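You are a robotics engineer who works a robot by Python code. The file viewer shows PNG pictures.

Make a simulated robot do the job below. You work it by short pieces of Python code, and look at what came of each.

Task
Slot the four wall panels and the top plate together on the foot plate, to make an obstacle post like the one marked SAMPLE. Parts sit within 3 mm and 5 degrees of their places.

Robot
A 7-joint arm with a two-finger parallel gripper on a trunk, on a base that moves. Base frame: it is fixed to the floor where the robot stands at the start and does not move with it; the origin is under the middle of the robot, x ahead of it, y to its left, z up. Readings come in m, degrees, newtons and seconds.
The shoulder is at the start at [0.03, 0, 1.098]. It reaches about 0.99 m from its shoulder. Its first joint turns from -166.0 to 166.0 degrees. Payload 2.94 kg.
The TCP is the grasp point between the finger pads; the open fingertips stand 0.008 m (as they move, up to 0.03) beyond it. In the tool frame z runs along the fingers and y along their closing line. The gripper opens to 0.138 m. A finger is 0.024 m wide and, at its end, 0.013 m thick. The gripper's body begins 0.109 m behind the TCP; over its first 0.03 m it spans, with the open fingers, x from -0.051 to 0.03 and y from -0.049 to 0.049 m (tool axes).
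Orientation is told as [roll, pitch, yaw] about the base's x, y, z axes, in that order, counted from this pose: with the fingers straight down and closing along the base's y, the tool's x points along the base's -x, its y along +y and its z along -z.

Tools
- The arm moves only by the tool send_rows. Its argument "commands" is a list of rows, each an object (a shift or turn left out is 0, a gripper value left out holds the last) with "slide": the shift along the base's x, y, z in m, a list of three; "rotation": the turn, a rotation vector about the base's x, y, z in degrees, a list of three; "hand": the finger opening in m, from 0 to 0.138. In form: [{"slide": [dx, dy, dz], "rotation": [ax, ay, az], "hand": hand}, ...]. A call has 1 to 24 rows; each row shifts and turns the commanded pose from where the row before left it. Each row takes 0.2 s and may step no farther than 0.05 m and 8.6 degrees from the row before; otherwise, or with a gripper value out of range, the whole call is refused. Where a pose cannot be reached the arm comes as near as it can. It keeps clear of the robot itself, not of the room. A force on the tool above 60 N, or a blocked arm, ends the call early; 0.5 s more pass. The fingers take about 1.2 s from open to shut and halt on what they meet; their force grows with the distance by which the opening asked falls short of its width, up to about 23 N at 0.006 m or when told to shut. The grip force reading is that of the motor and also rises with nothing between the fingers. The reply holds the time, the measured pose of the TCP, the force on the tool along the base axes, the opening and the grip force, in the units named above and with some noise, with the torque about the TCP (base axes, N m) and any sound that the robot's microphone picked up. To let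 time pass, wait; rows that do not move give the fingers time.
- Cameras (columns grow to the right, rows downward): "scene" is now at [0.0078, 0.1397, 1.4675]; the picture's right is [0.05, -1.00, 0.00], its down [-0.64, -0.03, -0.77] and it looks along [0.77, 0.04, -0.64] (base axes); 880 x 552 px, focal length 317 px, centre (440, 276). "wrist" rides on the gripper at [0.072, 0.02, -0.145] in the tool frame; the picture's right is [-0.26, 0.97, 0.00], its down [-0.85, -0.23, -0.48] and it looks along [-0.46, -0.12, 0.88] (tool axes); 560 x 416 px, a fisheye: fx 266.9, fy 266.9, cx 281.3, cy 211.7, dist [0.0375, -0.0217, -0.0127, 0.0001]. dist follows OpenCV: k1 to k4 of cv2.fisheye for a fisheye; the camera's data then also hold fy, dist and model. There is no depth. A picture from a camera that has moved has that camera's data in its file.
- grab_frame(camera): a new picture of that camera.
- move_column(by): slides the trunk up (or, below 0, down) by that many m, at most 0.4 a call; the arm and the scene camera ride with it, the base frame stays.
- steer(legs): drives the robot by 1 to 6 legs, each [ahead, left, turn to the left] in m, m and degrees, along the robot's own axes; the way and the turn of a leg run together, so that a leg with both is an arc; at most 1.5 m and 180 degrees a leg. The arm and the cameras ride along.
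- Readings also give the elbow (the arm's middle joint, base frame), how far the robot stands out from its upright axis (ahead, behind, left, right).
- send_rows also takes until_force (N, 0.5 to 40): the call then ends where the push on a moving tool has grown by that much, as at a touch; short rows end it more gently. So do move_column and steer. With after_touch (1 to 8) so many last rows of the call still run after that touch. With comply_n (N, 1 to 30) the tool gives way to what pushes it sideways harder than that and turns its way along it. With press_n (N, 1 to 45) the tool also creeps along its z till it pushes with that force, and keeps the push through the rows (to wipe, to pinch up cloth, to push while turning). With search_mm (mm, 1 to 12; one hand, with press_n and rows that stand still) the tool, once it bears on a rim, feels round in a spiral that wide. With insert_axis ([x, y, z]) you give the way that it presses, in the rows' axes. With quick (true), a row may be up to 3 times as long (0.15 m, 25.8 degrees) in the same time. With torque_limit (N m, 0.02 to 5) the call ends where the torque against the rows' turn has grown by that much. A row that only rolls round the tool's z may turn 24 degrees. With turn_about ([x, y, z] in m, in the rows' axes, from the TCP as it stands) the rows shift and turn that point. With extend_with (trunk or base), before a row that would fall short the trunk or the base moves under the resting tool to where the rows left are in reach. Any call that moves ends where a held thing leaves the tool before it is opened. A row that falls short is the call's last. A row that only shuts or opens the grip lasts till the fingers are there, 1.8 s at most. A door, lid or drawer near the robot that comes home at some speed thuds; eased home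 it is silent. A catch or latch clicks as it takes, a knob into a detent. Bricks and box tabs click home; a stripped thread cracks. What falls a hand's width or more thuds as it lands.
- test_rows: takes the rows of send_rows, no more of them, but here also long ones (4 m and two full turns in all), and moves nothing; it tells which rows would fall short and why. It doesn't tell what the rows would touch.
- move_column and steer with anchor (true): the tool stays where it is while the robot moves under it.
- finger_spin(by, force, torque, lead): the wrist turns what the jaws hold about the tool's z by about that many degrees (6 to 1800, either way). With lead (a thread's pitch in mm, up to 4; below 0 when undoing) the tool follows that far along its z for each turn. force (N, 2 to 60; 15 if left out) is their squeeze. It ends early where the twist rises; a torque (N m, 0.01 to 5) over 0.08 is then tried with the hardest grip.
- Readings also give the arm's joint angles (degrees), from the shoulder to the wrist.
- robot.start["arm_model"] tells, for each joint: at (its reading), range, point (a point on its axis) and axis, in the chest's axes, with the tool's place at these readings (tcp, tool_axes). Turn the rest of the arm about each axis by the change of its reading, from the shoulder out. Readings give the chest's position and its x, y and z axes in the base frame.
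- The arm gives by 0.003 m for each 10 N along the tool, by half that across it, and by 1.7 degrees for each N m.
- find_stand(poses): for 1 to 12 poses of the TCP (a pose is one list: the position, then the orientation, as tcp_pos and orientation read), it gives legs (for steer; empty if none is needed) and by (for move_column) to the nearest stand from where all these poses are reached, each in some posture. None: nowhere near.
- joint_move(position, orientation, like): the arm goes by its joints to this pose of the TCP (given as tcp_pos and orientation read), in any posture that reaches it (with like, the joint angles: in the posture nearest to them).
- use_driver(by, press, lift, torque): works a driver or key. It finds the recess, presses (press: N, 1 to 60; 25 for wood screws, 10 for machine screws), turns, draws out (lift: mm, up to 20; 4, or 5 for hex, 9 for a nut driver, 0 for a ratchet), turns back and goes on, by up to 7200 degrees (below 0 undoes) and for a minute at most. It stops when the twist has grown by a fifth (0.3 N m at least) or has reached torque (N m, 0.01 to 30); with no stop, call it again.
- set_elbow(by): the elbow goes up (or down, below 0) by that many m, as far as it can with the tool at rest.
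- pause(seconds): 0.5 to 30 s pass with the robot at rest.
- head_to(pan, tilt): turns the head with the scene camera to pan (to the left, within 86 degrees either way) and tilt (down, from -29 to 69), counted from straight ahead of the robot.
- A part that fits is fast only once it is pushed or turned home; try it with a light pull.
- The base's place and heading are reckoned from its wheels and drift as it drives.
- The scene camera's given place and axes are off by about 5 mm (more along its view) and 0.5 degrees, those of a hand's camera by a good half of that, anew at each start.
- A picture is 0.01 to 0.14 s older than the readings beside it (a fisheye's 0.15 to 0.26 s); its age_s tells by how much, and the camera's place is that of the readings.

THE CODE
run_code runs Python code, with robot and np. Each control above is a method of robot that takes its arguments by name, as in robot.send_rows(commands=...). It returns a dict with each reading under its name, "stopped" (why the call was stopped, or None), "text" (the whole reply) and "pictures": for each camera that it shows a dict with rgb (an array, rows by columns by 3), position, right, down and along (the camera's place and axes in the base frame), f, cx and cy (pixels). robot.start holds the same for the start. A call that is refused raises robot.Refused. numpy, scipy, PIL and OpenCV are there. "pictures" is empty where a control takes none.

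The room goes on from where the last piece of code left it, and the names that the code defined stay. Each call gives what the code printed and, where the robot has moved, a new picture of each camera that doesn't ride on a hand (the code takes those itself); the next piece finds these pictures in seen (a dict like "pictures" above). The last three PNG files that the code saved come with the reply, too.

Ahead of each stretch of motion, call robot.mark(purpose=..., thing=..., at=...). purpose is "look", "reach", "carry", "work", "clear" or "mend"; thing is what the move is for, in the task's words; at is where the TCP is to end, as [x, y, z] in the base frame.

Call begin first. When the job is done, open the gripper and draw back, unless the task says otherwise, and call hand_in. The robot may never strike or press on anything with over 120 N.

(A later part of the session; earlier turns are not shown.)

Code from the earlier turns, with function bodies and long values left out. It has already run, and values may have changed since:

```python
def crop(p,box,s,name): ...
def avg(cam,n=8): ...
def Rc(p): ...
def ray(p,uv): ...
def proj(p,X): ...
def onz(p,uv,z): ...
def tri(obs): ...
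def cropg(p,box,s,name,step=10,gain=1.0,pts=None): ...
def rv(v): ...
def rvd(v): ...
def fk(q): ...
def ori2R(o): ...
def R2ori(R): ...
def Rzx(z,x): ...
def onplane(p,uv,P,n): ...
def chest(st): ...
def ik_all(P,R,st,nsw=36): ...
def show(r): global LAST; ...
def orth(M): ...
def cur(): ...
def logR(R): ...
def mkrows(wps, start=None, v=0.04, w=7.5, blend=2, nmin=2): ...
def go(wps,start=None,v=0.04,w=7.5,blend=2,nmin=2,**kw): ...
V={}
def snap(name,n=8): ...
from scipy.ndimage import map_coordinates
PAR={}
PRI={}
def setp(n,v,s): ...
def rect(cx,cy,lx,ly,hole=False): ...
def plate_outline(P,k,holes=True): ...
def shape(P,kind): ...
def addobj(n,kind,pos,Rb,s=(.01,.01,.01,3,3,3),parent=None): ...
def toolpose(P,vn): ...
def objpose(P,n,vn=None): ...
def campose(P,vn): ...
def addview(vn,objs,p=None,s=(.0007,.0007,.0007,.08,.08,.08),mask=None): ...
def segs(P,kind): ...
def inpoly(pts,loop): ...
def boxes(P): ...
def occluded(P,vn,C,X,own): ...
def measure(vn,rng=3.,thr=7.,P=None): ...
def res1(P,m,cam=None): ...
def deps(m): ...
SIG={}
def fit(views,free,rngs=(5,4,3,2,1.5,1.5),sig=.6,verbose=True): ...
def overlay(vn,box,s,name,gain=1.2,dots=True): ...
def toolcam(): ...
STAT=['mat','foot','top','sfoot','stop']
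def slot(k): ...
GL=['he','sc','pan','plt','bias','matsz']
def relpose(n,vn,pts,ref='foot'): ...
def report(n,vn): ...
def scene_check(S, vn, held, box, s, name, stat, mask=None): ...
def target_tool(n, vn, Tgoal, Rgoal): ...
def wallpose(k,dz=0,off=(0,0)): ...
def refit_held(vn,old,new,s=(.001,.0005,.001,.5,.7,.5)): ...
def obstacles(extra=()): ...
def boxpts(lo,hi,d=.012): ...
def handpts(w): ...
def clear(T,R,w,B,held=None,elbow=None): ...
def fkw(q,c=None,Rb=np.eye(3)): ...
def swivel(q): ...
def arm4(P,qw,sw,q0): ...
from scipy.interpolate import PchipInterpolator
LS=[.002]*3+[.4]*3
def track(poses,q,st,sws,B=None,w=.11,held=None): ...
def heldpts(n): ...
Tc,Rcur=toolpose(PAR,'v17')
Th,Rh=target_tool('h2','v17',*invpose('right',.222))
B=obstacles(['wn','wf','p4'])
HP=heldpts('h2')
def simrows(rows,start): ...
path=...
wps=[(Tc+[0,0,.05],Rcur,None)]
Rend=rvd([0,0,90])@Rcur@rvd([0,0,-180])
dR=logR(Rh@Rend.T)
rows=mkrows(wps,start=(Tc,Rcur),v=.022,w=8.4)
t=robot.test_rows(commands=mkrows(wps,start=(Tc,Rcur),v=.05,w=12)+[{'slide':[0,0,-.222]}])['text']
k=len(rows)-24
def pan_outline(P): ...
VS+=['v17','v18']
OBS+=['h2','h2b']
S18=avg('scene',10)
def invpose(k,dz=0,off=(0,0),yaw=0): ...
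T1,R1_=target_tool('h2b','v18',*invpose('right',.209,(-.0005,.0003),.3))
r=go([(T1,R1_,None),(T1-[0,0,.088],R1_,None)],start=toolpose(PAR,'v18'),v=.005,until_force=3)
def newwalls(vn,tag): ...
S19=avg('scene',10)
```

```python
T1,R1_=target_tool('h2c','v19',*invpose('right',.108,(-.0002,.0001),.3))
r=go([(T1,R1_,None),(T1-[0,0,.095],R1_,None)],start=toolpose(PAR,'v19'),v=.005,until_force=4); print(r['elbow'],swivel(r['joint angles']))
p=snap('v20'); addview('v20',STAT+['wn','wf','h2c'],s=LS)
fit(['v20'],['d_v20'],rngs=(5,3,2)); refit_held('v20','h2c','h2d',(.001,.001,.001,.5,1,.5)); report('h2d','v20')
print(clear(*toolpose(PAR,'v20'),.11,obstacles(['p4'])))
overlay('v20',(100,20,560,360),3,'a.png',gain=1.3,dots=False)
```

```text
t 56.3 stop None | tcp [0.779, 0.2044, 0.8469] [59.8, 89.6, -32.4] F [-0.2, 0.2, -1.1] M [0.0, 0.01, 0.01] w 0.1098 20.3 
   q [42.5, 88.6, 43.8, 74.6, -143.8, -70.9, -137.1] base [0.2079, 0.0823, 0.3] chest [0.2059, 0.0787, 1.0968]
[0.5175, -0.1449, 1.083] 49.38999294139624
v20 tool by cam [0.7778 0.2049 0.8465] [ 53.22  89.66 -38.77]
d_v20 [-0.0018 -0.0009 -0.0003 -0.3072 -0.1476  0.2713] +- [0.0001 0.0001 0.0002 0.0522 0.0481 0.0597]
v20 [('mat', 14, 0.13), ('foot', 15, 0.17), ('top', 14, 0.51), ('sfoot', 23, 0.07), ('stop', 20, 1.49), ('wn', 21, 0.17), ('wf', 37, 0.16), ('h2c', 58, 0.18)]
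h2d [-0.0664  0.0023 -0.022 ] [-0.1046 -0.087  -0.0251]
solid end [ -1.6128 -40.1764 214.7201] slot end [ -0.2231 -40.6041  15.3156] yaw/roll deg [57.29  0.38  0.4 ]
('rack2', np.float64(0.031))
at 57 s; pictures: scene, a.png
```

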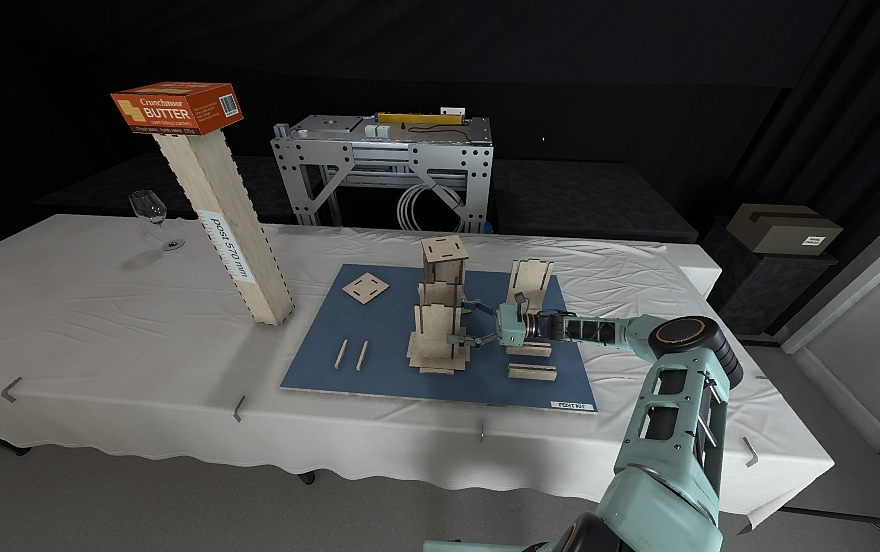

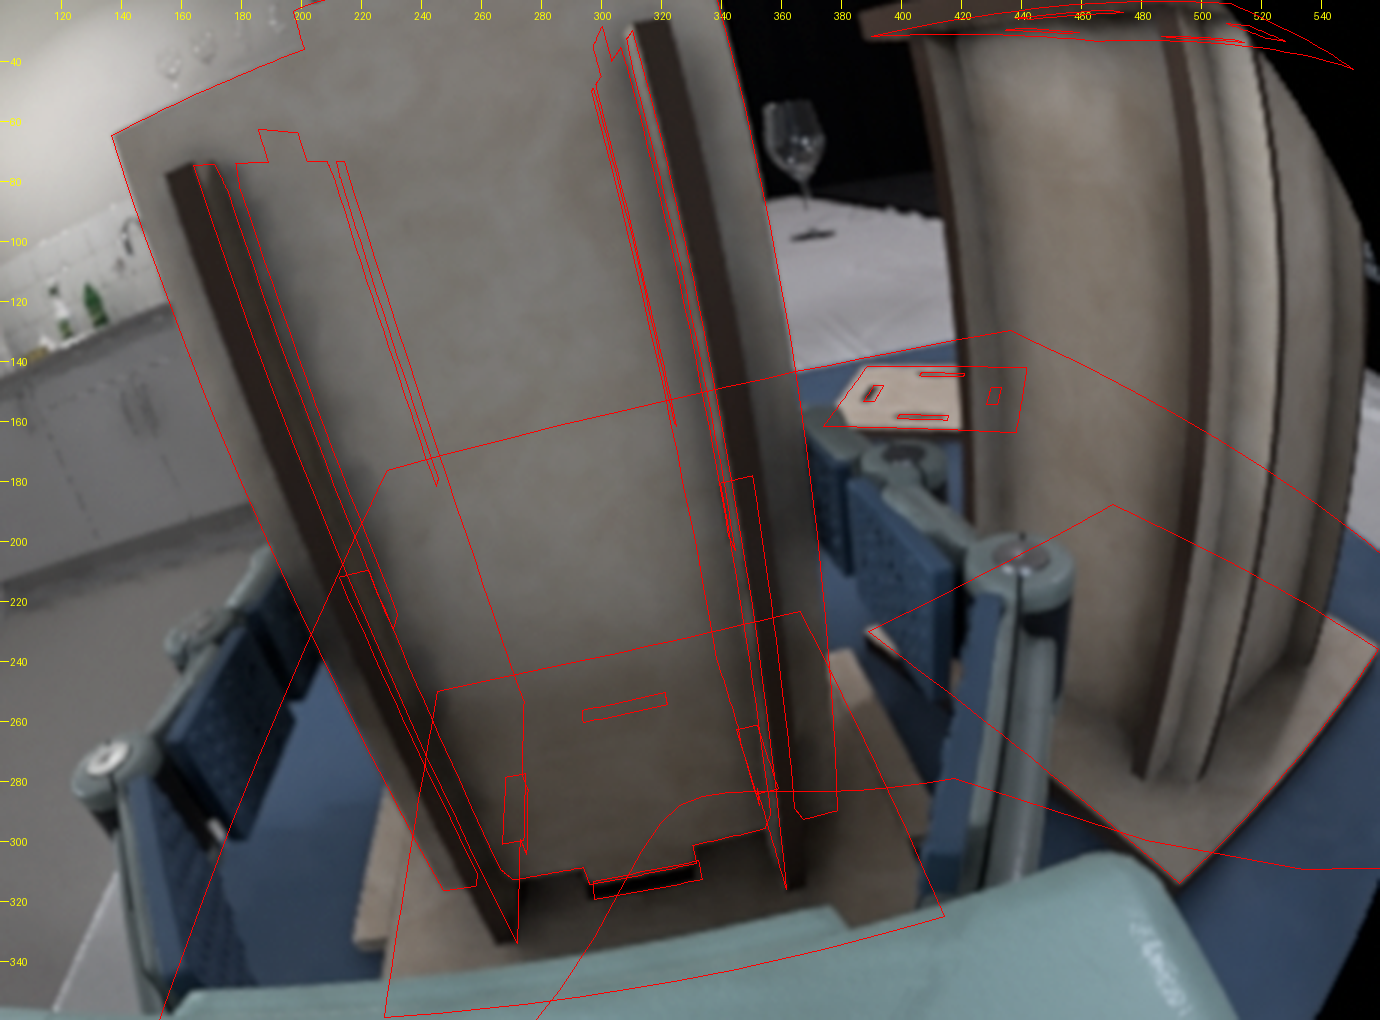

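```python
rows=[{'slide':[.0004,.0004,-.002],'rotation':[0,.12,0]},{'slide':[.0002,.0003,-.002],'rotation':[0,.12,0]}]+[{'slide':[0,0,-.002]}]*8
r=show(robot.send_rows(commands=rows,until_force=4))
p=snap('v21'); addview('v21',['mat','foot','top','sfoot','wn','wf','h2d'],s=LS)
fit(['v21'],['d_v21'],rngs=(5,3,2)); refit_held('v21','h2d','h2e',(.001,.001,.001,.5,1,.5)); report('h2e','v21')
overlay('v21',(100,0,460,360),4,'a.png',gain=1.3,dots=False)
```

```text
t 58.2 stop stopped in row 6: the force on the tool changed by as much as was asked; the commanded pose now lies on the row's line, as far along as the tool got | tcp [0.7796, 0.2053, 0.8393] [-29.9, 89.7, -122.0] F [-0.9, -0.9, 0.6] M [-0.02, 0.02, -0.01] w 0.1098 19.2 
   q [41.9, 89.4, 43.2, 73.7, -143.7, -71.1, -137.0] base [0.208, 0.0823, 0.3] chest [0.2058, 0.0786, 1.0967]
v21 tool by cam [0.7795 0.2057 0.8386] [ -28.97   89.71 -121.  ]
d_v21 [-0.0025 -0.001  -0.0003 -0.4386 -0.0678  0.3365] +- [0.0001 0.0003 0.0005 0.0573 0.0745 0.096 ]
v21 [('mat', 14, 0.08), ('foot', 1, 2.41), ('top', 22, 0.66), ('sfoot', 25, 0.11), ('wn', 16, 0.36), ('wf', 32, 0.13), ('h2d', 49, 0.39)]
h2e [0.0081 0.0423 0.0353] [-0.0391 -0.4427 -0.029 ]
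solid end [ -0.6121 -39.2712 205.9387] slot end [ -0.2277 -41.6941   6.544 ] yaw/roll deg [57.29  0.72  0.1 ]
at 58 s; pictures: scene, a.png
```

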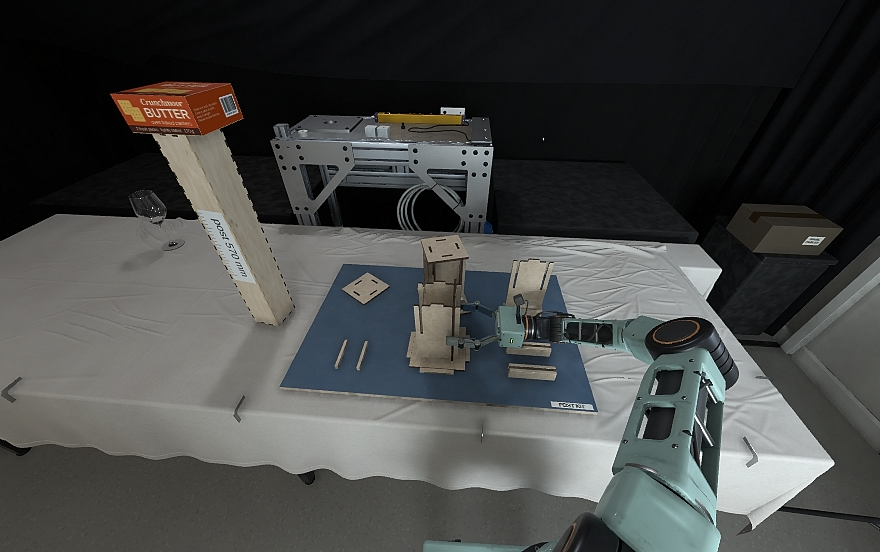

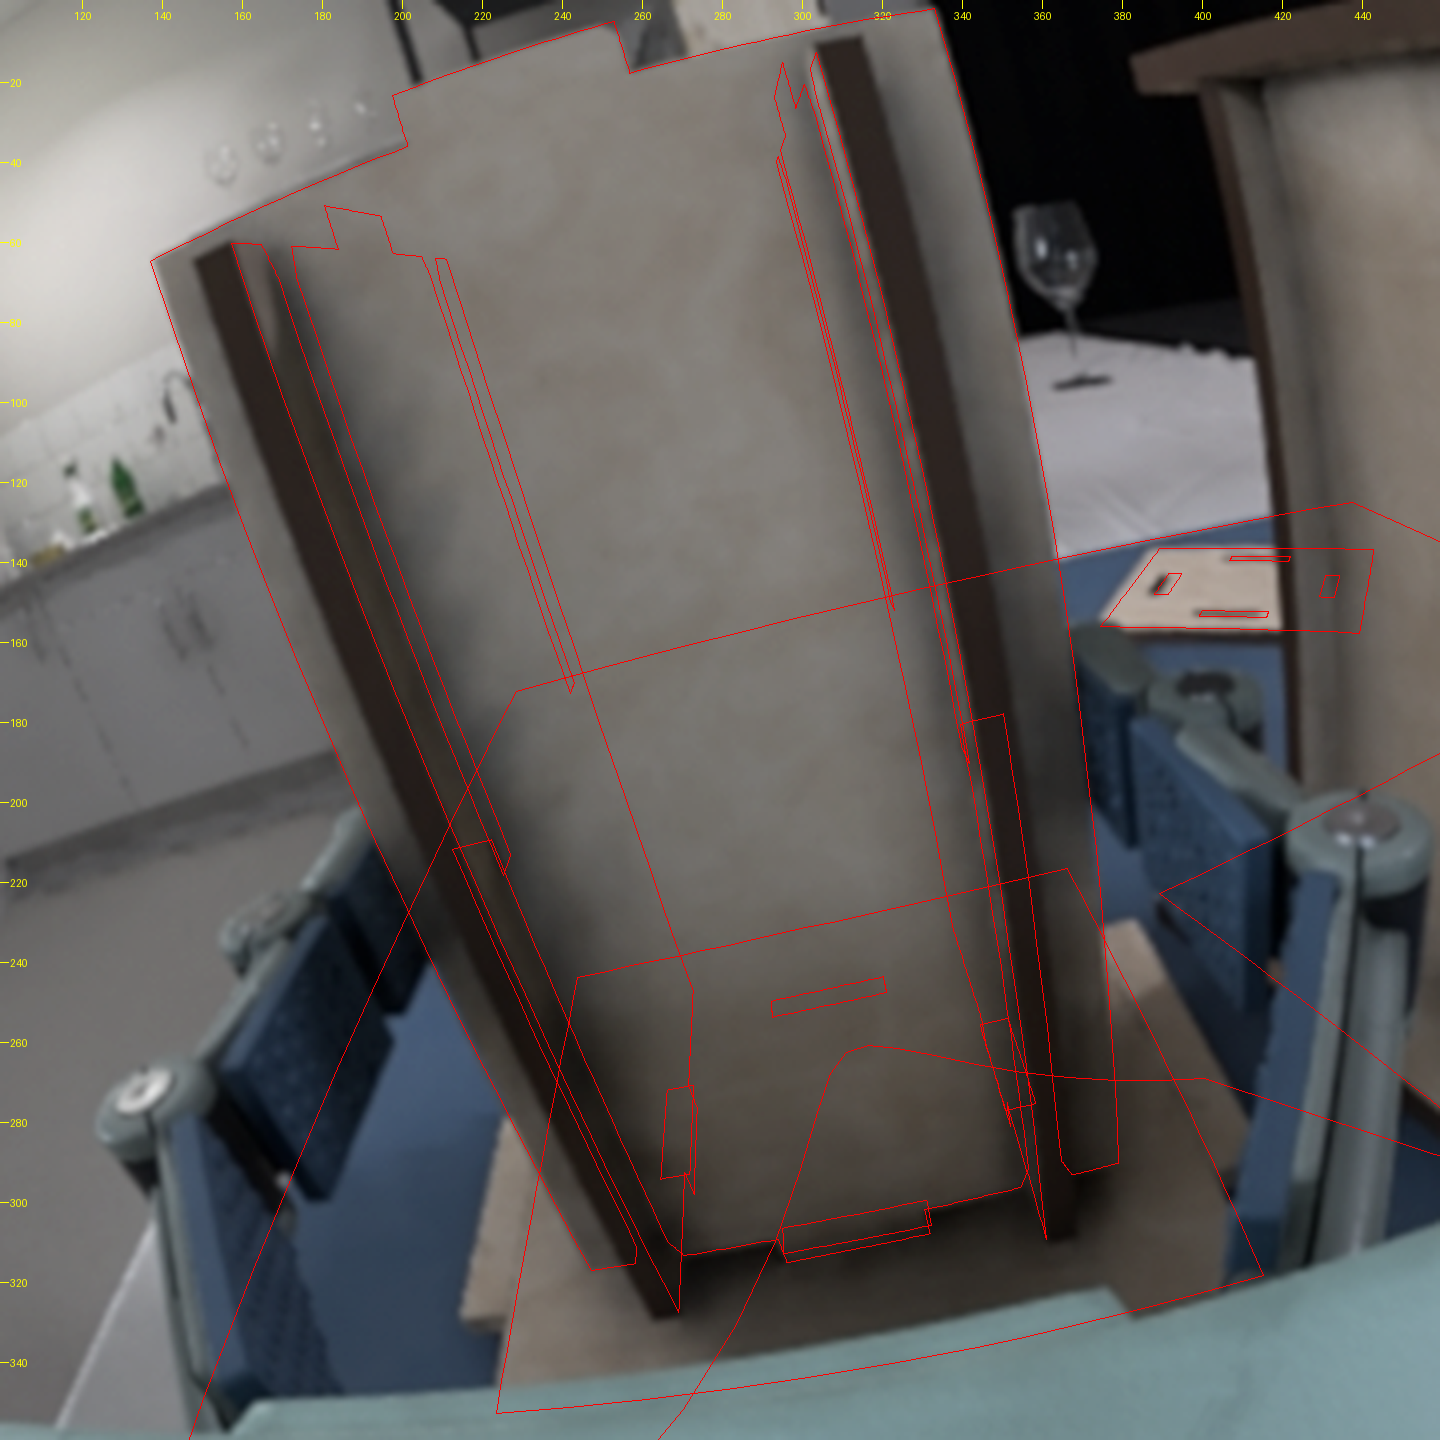

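```python
rows=[{'rotation':[.2,0,0]}]*5+[{}]*3
r=show(robot.send_rows(commands=rows,press_n=2,insert_axis=[0,0,-1])); print(r.get('mean force'))
p=snap('v22'); addview('v22',['mat','foot','top','sfoot','wn','wf','h2d'],s=LS); PAR['d_v22'][:]=PAR['d_v21']
fit(['v22'],['d_v22'],rngs=(4,3,2)); refit_held('v22','h2d','h2f',(.001,.001,.001,.5,1,.5)); report('h2f','v22')
cropg(p,(100,0,460,360),4,'a.png',gain=1.5,step=20)
```

```text
t 60.0 stop None | tcp [0.7795, 0.2068, 0.8384] [-166.7, 89.6, 101.2] F [-0.1, -1.9, 3.0] M [-0.07, -0.02, -0.01] w 0.1098 19.8 
   q [41.9, 89.9, 43.4, 73.4, -143.5, -71.5, -137.3] base [0.2079, 0.0823, 0.3] chest [0.2056, 0.0785, 1.0968]
[0.1, -2.29, 0.65]
v22 tool by cam [0.7791 0.2067 0.8389] [-156.84   89.63  111.02]
d_v22 [-0.0022 -0.003  -0.0017 -0.2785 -0.2884  0.7122] +- [0.0001 0.0002 0.0004 0.0504 0.057  0.0792]
v22 [('mat', 14, 0.21), ('foot', 2, 0.73), ('top', 19, 0.91), ('sfoot', 25, 0.24), ('wn', 24, 0.18), ('wf', 33, 0.22), ('h2d', 45, 1.05)]
h2f [-0.0125 -0.0452 -0.0716] [-0.05   -1.2073 -0.0018]
solid end [ -0.5925 -39.1802 205.7213] slot end [ -0.3625 -41.8033   6.3288] yaw/roll deg [57.29  0.71  0.06]
at 60 s; pictures: scene, a.png
```

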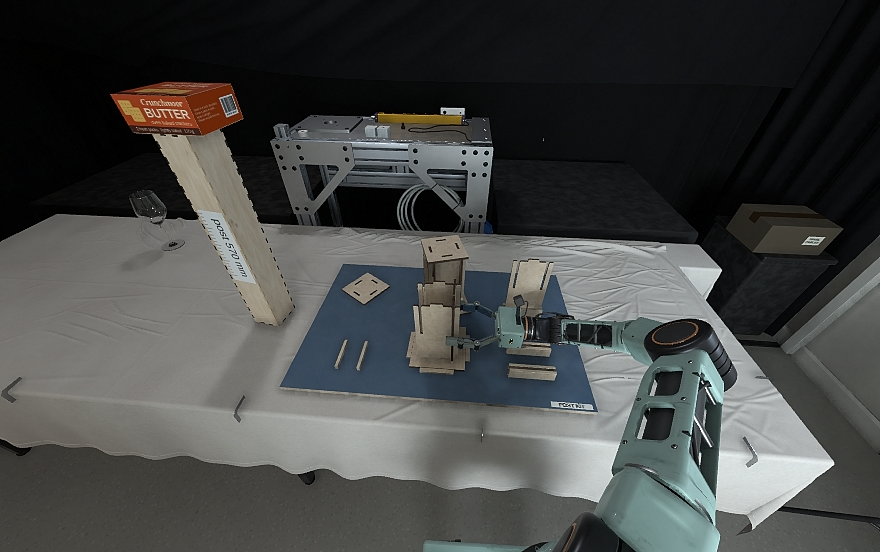

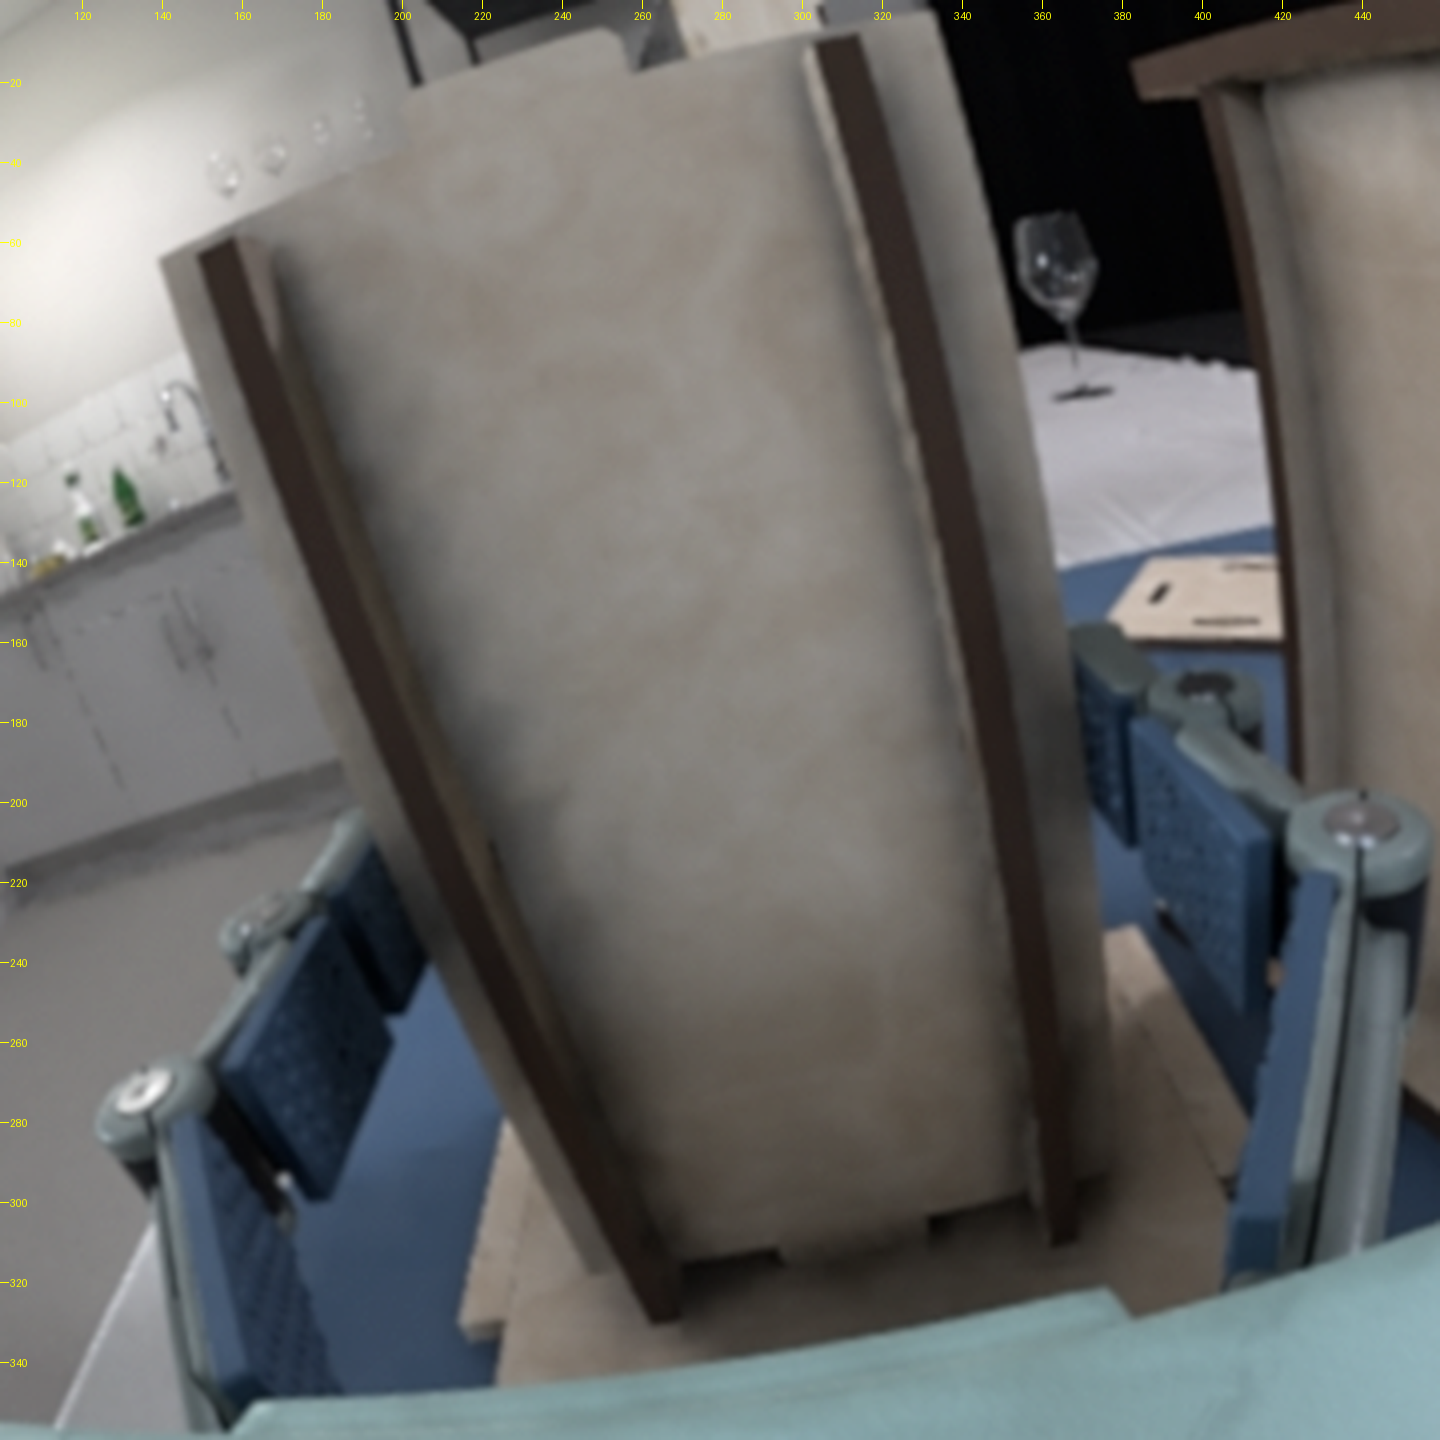

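```python
r=show(robot.send_rows(commands=[{'slide':[0,-.0002,.0015]},{'slide':[0,-.0002,.0015]},{},{},{}])); print(r.get('mean force'))
p=snap('v23'); addview('v23',['mat','foot','top','sfoot','wn','wf','h2d'],s=LS); PAR['d_v23'][:]=PAR['d_v22']
fit(['v23'],['d_v23'],rngs=(4,3,2)); refit_held('v23','h2d','h2g',(.001,.001,.001,.5,1,.5)); report('h2g','v23')
cropg(p,(240,270,400,345),9,'a.png',gain=2.2,step=10)
cropg(V['v22'],(240,270,400,345),9,'b.png',gain=2.2,step=10)
```

```text
t 61.1 stop None | tcp [0.7784, 0.2068, 0.8414] [-161.3, 89.4, 106.6] F [0.0, -1.7, -1.0] M [0.04, -0.04, -0.02] w 0.1098 19.8 
   q [42.1, 89.6, 43.4, 73.7, -143.3, -71.6, -137.2] base [0.2079, 0.0823, 0.3] chest [0.2059, 0.0787, 1.0968]
[0.11, -0.17, -1.18]
v23 tool by cam [0.7781 0.2059 0.8423] [-158.13   89.46  109.73]
d_v23 [-0.0012 -0.0017 -0.0007 -0.234  -0.0816  0.4642] +- [0.0001 0.0002 0.0005 0.0593 0.0652 0.0879]
v23 [('mat', 15, 0.15), ('foot', 6, 1.4), ('top', 15, 0.73), ('sfoot', 23, 0.14), ('wn', 23, 0.4), ('wf', 34, 0.13), ('h2d', 34, 1.07)]
h2g [-0.1861 -0.1319 -0.2835] [ 0.0671 -1.1321  0.003 ]
solid end [ -0.2648 -39.1981 209.1646] slot end [ -0.6998 -40.7919   9.7617] yaw/roll deg [57.29  0.67 -0.13]
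at 61 s; pictures: scene, a.png, b.png
```

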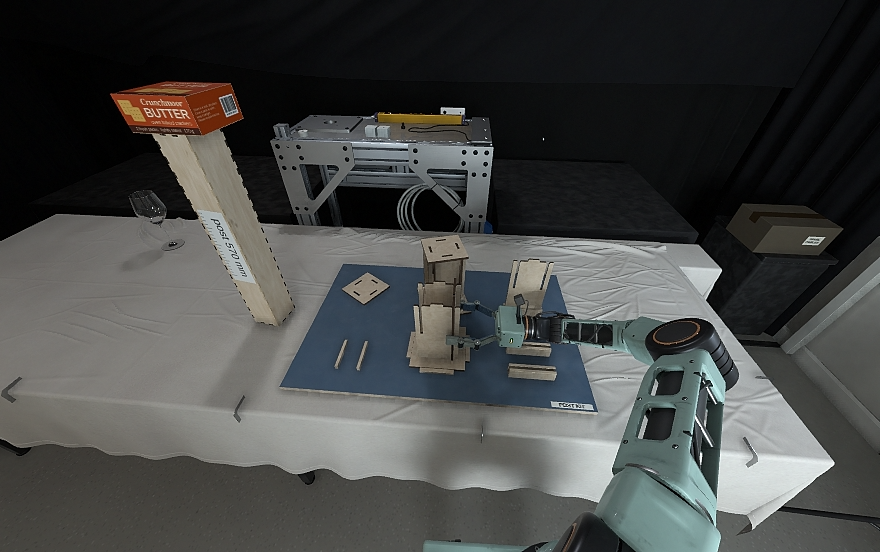

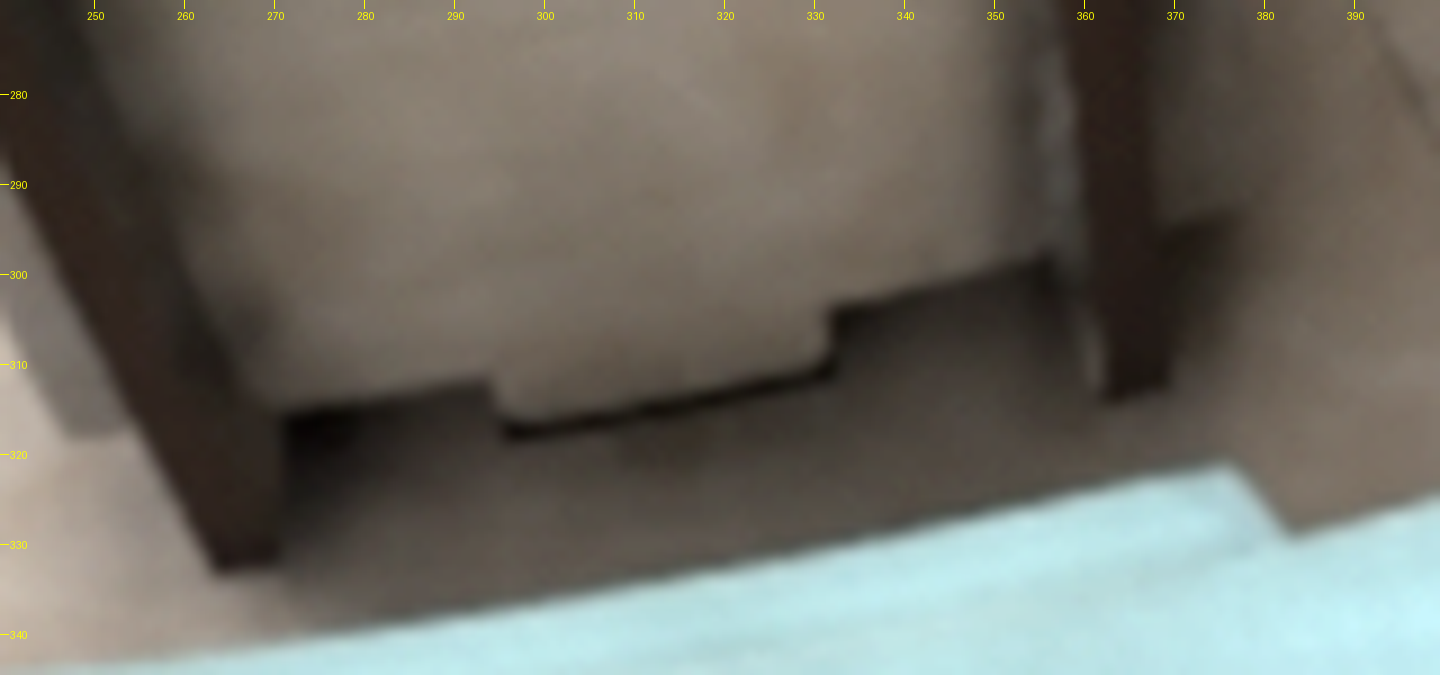

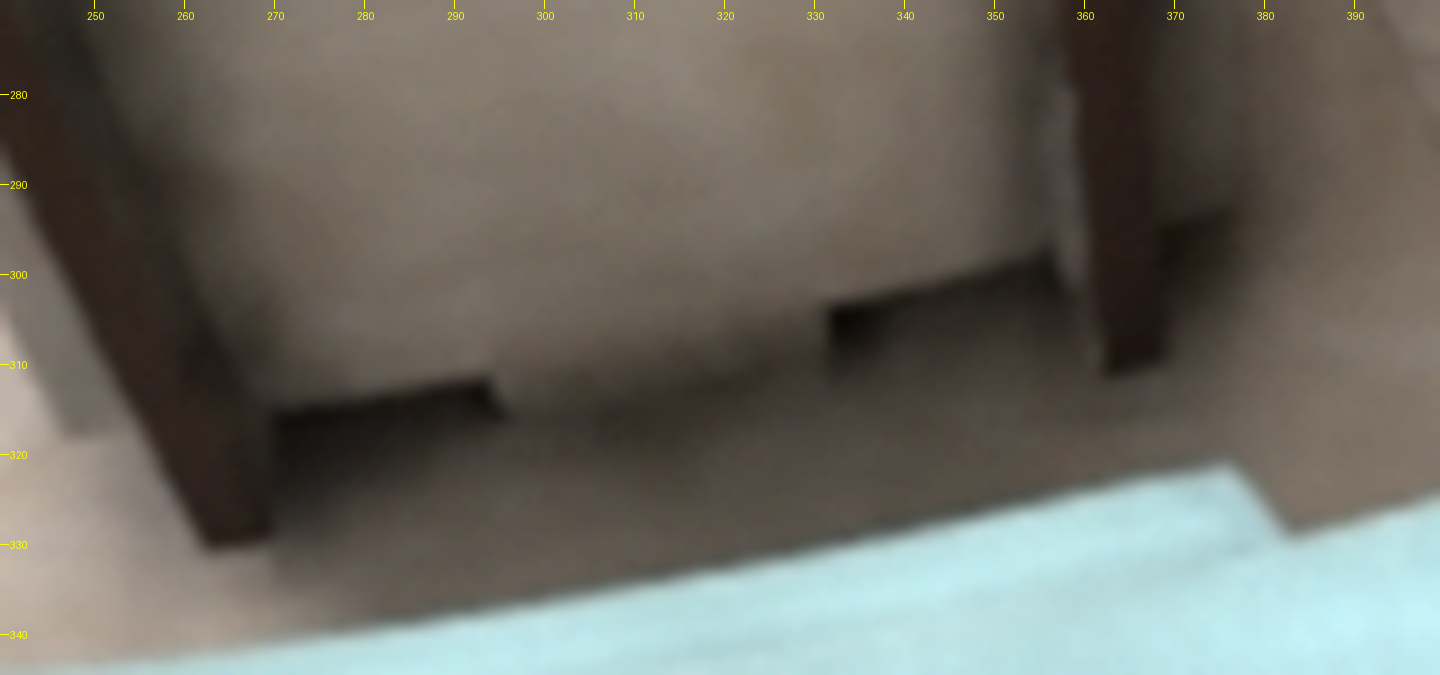

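```python
rows=[{'slide':[.0002,.0004,0],'rotation':[.35,0,0]},{'slide':[0,0,-.0005]}]+[{'slide':[0,0,-.0015]}]*2+[{'slide':[0,0,-.002]}]*5
r=show(robot.send_rows(commands=rows,until_force=3))
p=snap('v24'); addview('v24',['mat','foot','top','sfoot','wn','wf','h2g'],s=LS); PAR['d_v24'][:]=PAR['d_v23']
fit(['v24'],['d_v24'],rngs=(4,3,2)); refit_held('v24','h2g','h2h',(.001,.001,.001,.5,1,.5)); report('h2h','v24')
cropg(p,(240,270,400,345),9,'a.png',gain=2.2,step=10)
cropg(p,(100,0,460,360),3,'b.png',gain=1.5,step=20)
```

```text
t 62.6 stop stopped in row 5: the force on the tool changed by as much as was asked; the commanded pose now lies on the row's line, as far along as the tool got | tcp [0.7792, 0.205, 0.8411] [-172.9, 88.9, 94.9] F [1.3, -0.6, -0.4] M [0.02, -0.04, -0.01] w 0.1098 20.1 
   q [42.0, 90.2, 43.5, 73.1, -143.3, -72.1, -137.4] base [0.2079, 0.0823, 0.3] chest [0.2059, 0.0787, 1.0968]
v24 tool by cam [0.7788 0.2063 0.8403] [-165.69   88.84  102.18]
d_v24 [-0.0018 -0.0016 -0.002  -0.2321 -0.3834  0.7482] +- [0.0001 0.0002 0.0004 0.0616 0.0534 0.0805]
v24 [('mat', 13, 0.24), ('foot', 1, 0.34), ('top', 14, 0.92), ('sfoot', 22, 0.23), ('wn', 25, 0.23), ('wf', 36, 0.11), ('h2g', 46, 0.08)]
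h2h [0.0849 0.0556 0.0788] [-0.0389 -0.097  -0.0132]
solid end [ -0.5371 -40.3654 207.2932] slot end [ -0.2162 -40.3505   7.8837] yaw/roll deg [57.29  0.78  0.09]
at 63 s; pictures: scene, a.png, b.png
```

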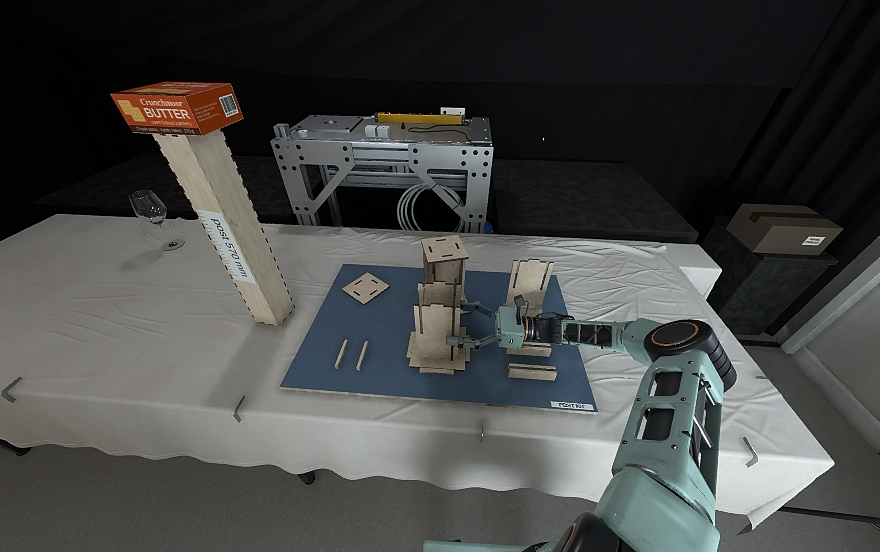

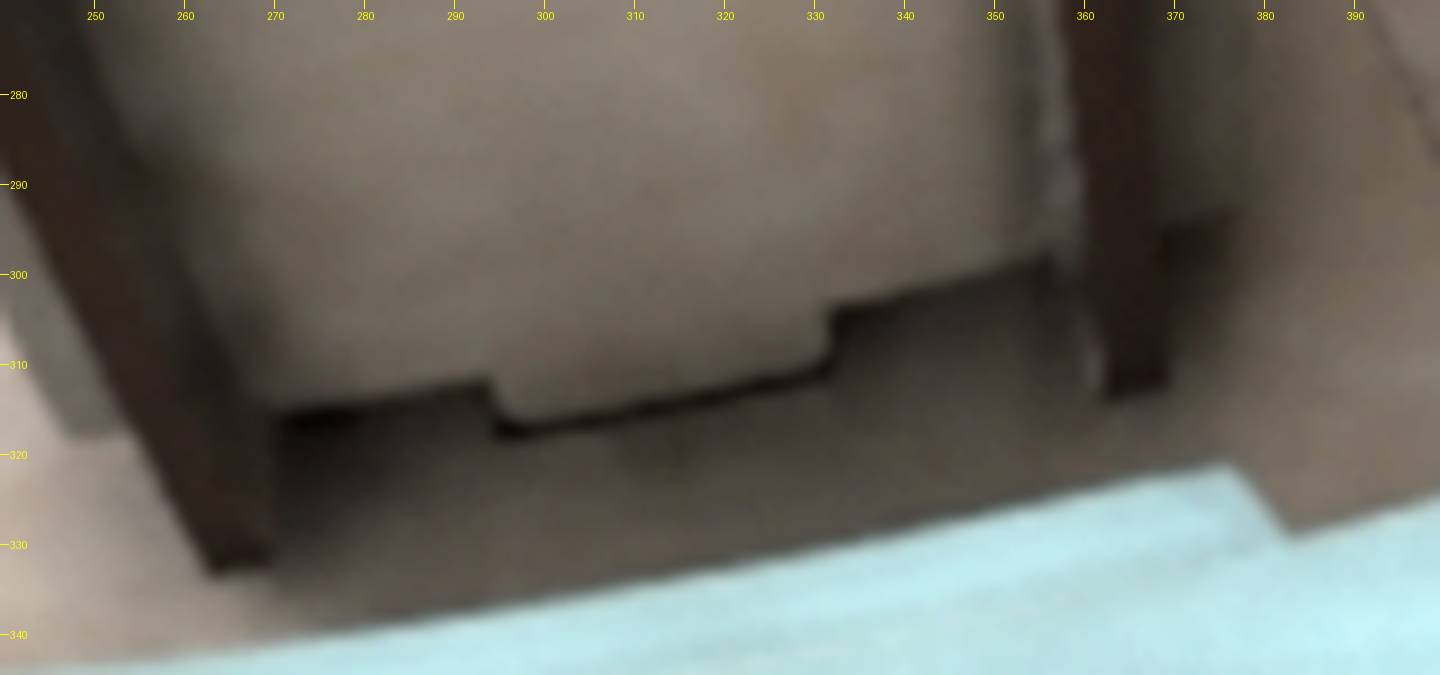

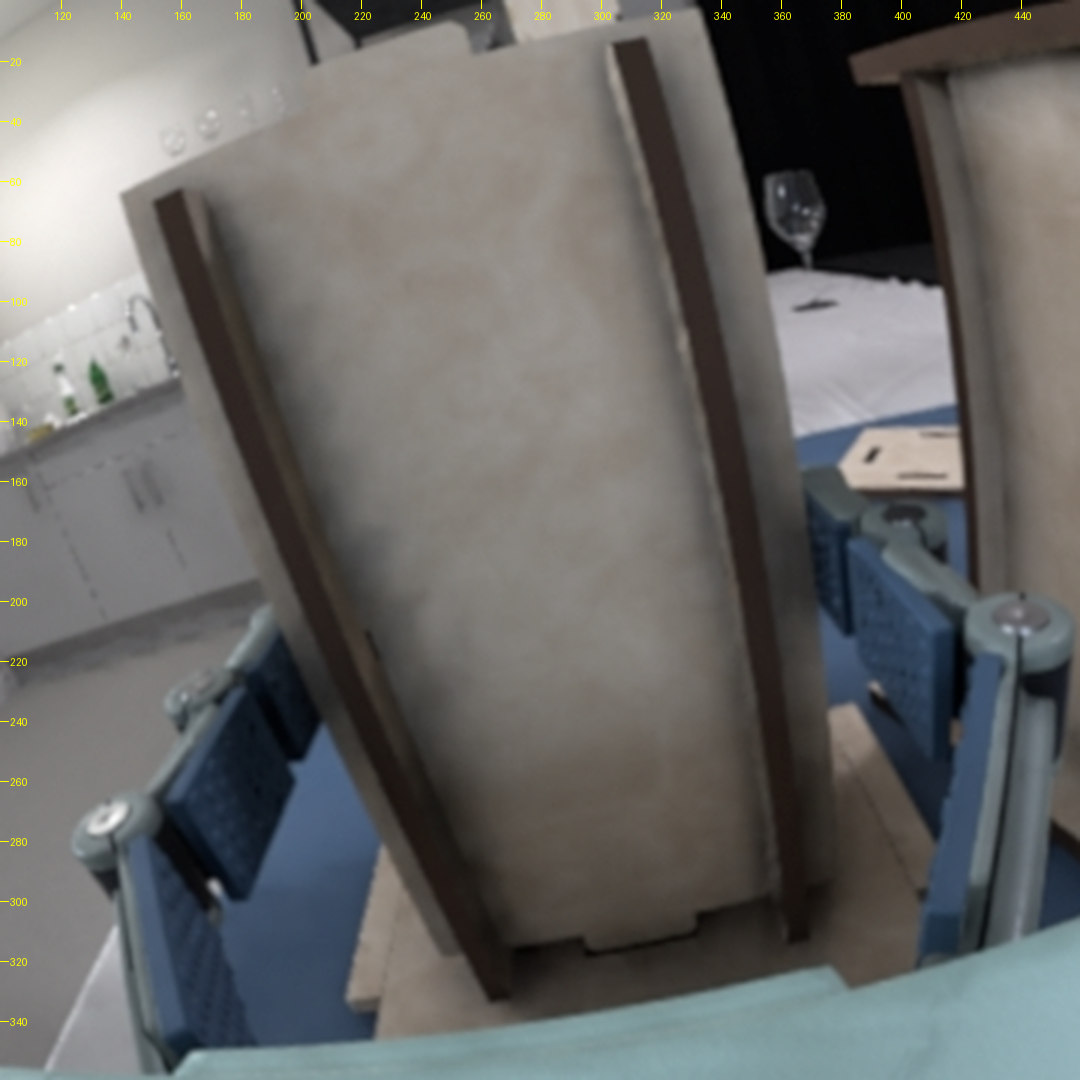

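```python
def profile(p,a,b,half=6,ch=0):
    a=np.array(a,float);b=np.array(b,float);t=(b-a)/np.linalg.norm(b-a);n=np.array([-t[1],t[0]]); o=np.arange(-half,half+.01,.25)
    g=np.linspace(a,b,25)[:,None]+n*o[None,:,None]; return o,map_coordinates(p['fl'][...,ch],[g[...,1],g[...,0]],order=1).mean(0)
def edgepos(p,a,b,sgn,half=5):
    o,v=profile(p,a,b,half); g=np.clip(sgn*np.gradient(v),0,None); g=np.where(g>.4*g.max(),g-.4*g.max(),0); return round(float((o*g).sum()/g.sum()),2)
for vn in ('v20','v21','v22','v23','v24'):
    p=V[vn]; o,v=profile(p,(300,316.5),(328,311))
    print(vn,'band',v[8:-8:4].round(0),'panel top',edgepos(p,(320,4.2),(330,2.6),1,2.5),'far wall top',edgepos(p,(306,12),(313,11),-1),'near wall top',edgepos(p,(151,64),(157,61),-1),'ptopL',edgepos(p,(142,62),(165,51),-1,3),
     'shoulder',edgepos(p,(335,303),(352,299),-1,4),'wall foot',edgepos(p,(363,312),(368,311),1,4),edgepos(p,(264,332),(268,331.5),1,4),V[vn]['Tm'])
```

```text
v20 band [47. 36. 18.  5.  1.  3. 10. 23. 30.] panel top -0.94 far wall top 2.19 near wall top -4.9 ptopL -0.43 shoulder -2.46 wall foot 3.72 2.81 [0.7784 0.2047 0.8467]
v21 band [31. 28. 27. 26. 27. 28. 29. 31. 33.] panel top -0.7 far wall top -2.26 near wall top -1.19 ptopL -0.57 shoulder -1.66 wall foot -1.59 -2.37 [0.7795 0.2055 0.839 ]
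v22 band [32. 30. 28. 26. 25. 25. 26. 27. 28.] panel top -0.25 far wall top -2.78 near wall top -2.83 ptopL 0.52 shoulder -0.32 wall foot -0.53 -1.23 [0.7793 0.2067 0.8387]
v23 band [42. 41. 39. 33. 21. 13. 18. 24. 27.] panel top -0.2 far wall top 3.29 near wall top 1.57 ptopL 0.54 shoulder -0.15 wall foot 2.36 1.6 [0.7783 0.2063 0.8419]
v24 band [39. 37. 35. 30. 20. 14. 20. 26. 28.] panel top -0.19 far wall top 1.26 near wall top -0.13 ptopL 0.56 shoulder -0.13 wall foot 2.28 1.67 [0.779  0.2057 0.8407]
at 63 s; pictures: none, as the robot has not moved
```

```python
rows=[{'rotation':[-.1,0,-.25]}]*2+[{'rotation':[-.07,0,0]}]*5+[{}]*4
r=show(robot.send_rows(commands=rows,press_n=1,insert_axis=[0,0,-1])); print(r.get('mean force'))
p=snap('v25'); addview('v25',['mat','foot','top','sfoot','wn','wf','h2g'],s=LS); PAR['d_v25'][:]=PAR['d_v24']
fit(['v25'],['d_v25'],rngs=(4,3,2)); refit_held('v25','h2g','h2i',(.001,.001,.001,.5,1,.5)); report('h2i','v25')
cropg(p,(240,270,400,345),9,'a.png',gain=2.2,step=10)
cropg(p,(100,0,460,360),3,'b.png',gain=1.5,step=20)
```

```text
t 65.0 stop None | tcp [0.7793, 0.207, 0.8384] [-168.9, 89.6, 98.6] F [0.2, -2.4, 1.1] M [-0.07, -0.02, 0.01] w 0.1098 19.4 
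   q [42.2, 89.9, 43.3, 73.9, -143.1, -71.1, -137.7] base [0.2079, 0.0823, 0.3] chest [0.2057, 0.0785, 1.0968]
[0.1, -1.66, 0.34]
v25 tool by cam [0.7794 0.2064 0.8388] [-163.57   89.47  103.81]
d_v25 [-0.0022 -0.0028 -0.0021 -0.1285 -0.3632  0.7109] +- [0.0001 0.0002 0.0004 0.0555 0.0504 0.0813]
v25 [('mat', 14, 0.3), ('foot', 2, 0.21), ('top', 17, 0.68), ('sfoot', 25, 0.24), ('wn', 25, 0.31), ('wf', 35, 0.12), ('h2g', 54, 0.13)]
h2i [-0.0597 -0.028  -0.0491] [ 0.0536  0.0273 -0.0171]
solid end [ -0.6982 -39.6391 205.1267] slot end [ -0.2082 -41.1323   5.7231] yaw/roll deg [57.29  0.39  0.14]
at 65 s; pictures: scene, a.png, b.png
```

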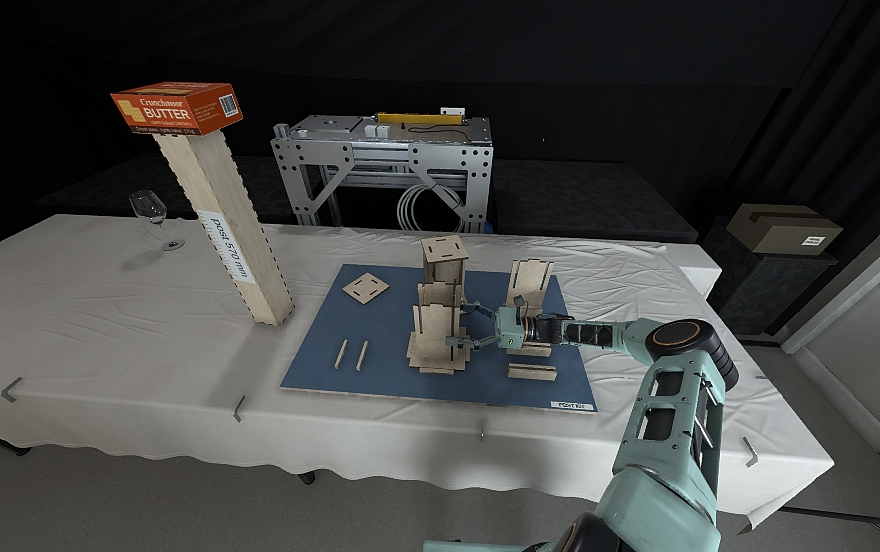

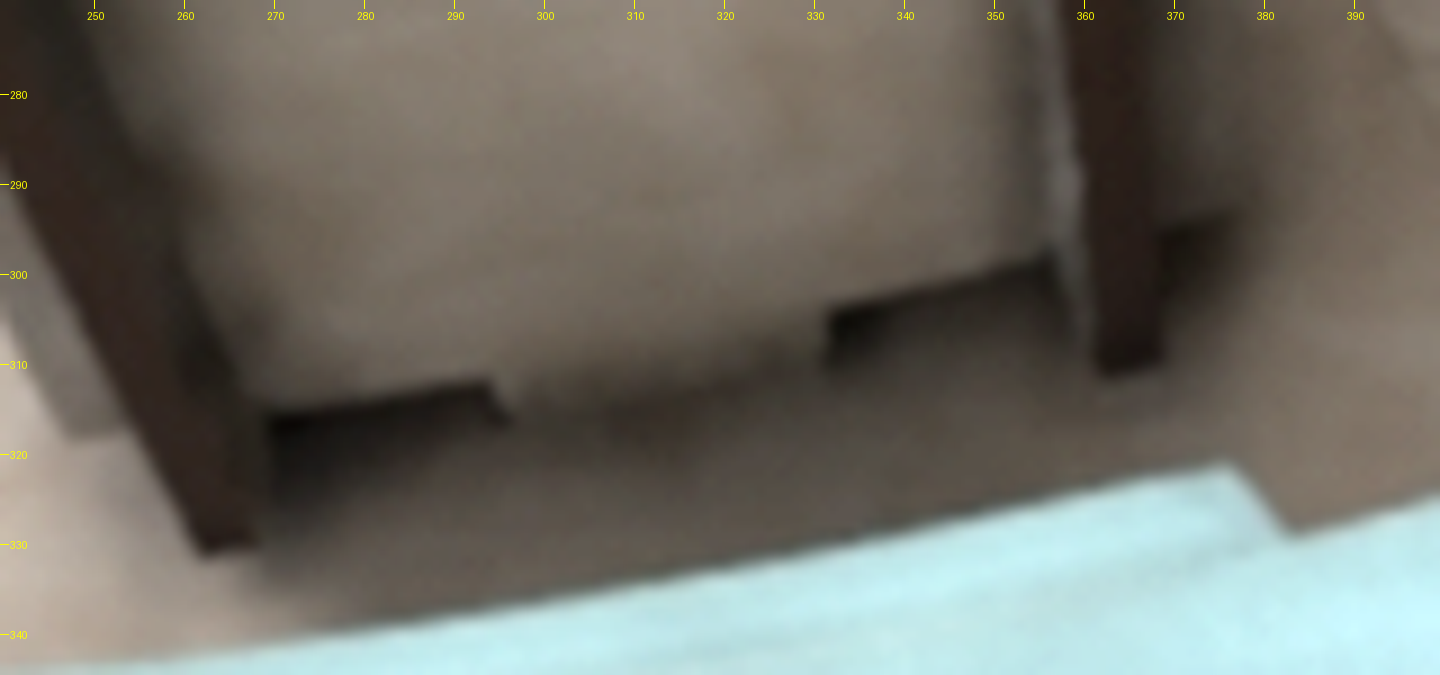

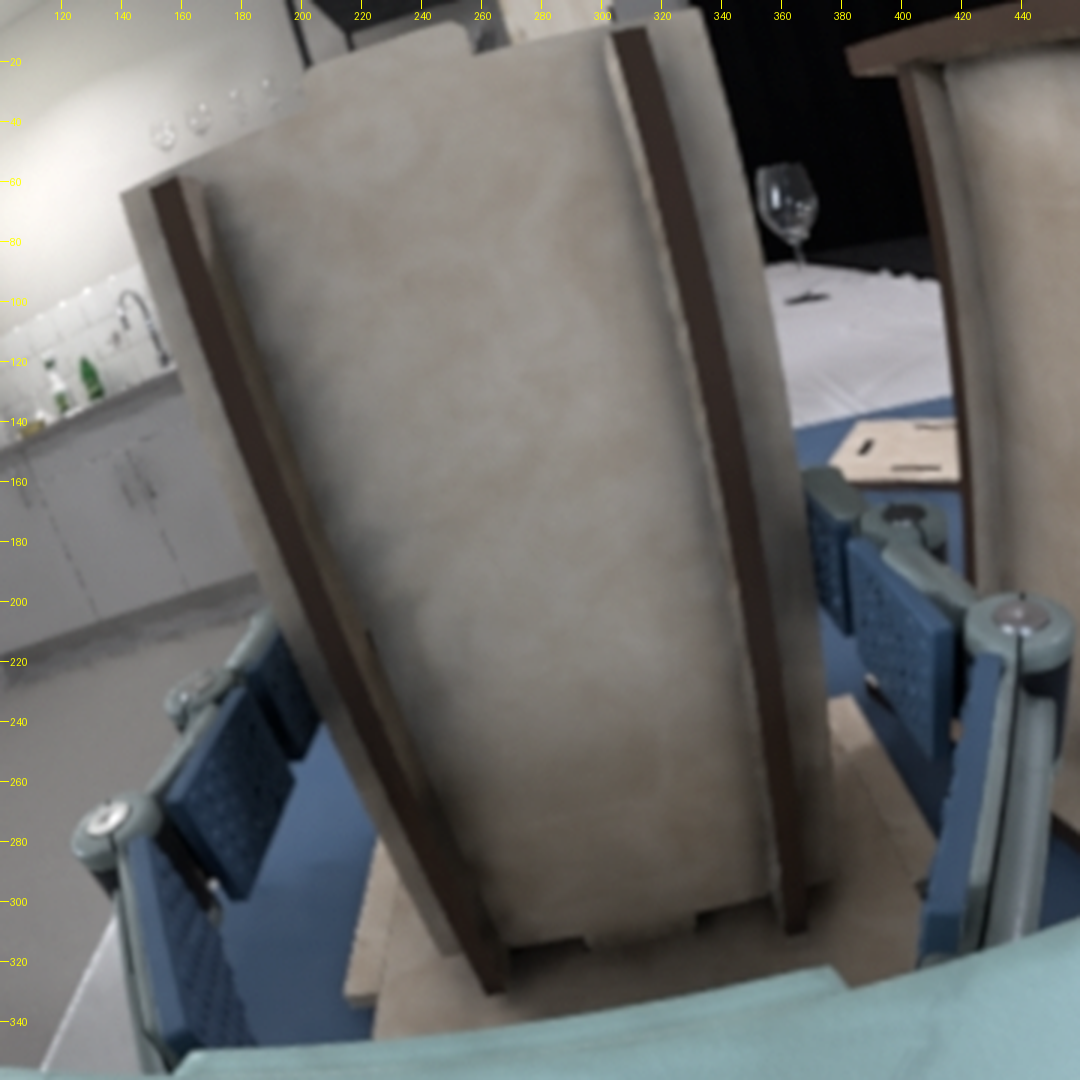

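```python
def edgept(p,a,b,sgn,half=4):
    a=np.array(a,float);b=np.array(b,float);t=(b-a)/np.linalg.norm(b-a);n=np.array([-t[1],t[0]]); return (a+b)/2+n*edgepos(p,a,b,sgn,half)
Tf,Rf=objpose(PAR,'foot')
for vn,h in (('v21','h2e'),('v24','h2h'),('v25','h2i')):
    p=V[vn]; cam=campose(PAR,vn); T,R=objpose(PAR,h,vn); out=[]
    for a,b,s,d in [((142,62),(149,58.6),-1,.003),((151,62.5),(157,59.5),-1,.015),((306,11),(313,10),-1,.015),((322,4),(330,2.6),1,.003),((335,303),(352,299),-1,.003)]:
        X=onplane(cam,edgept(p,a,b,s),T-R[:,2]*d,R[:,2]); out.append(round((R.T@(X-T))[1]*-1000,1))
    print(vn,out)
cropg(V['v25'],(130,0,350,80),7,'a.png',gain=1.5)
overlay('v24',(280,290,345,330),20,'b.png',gain=2.5,dots=False)
overlay('v25',(280,290,345,330),20,'c.png',gain=2.5,dots=False)
```

```text
v21 [np.float64(99.9), np.float64(94.6), np.float64(95.0), np.float64(101.4), np.float64(-100.1)]
v24 [np.float64(99.8), np.float64(94.5), np.float64(93.3), np.float64(101.8), np.float64(-100.1)]
v25 [np.float64(99.8), np.float64(95.8), np.float64(95.4), np.float64(102.0), np.float64(-100.1)]
at 65 s; pictures: a.png, b.png, c.png
```

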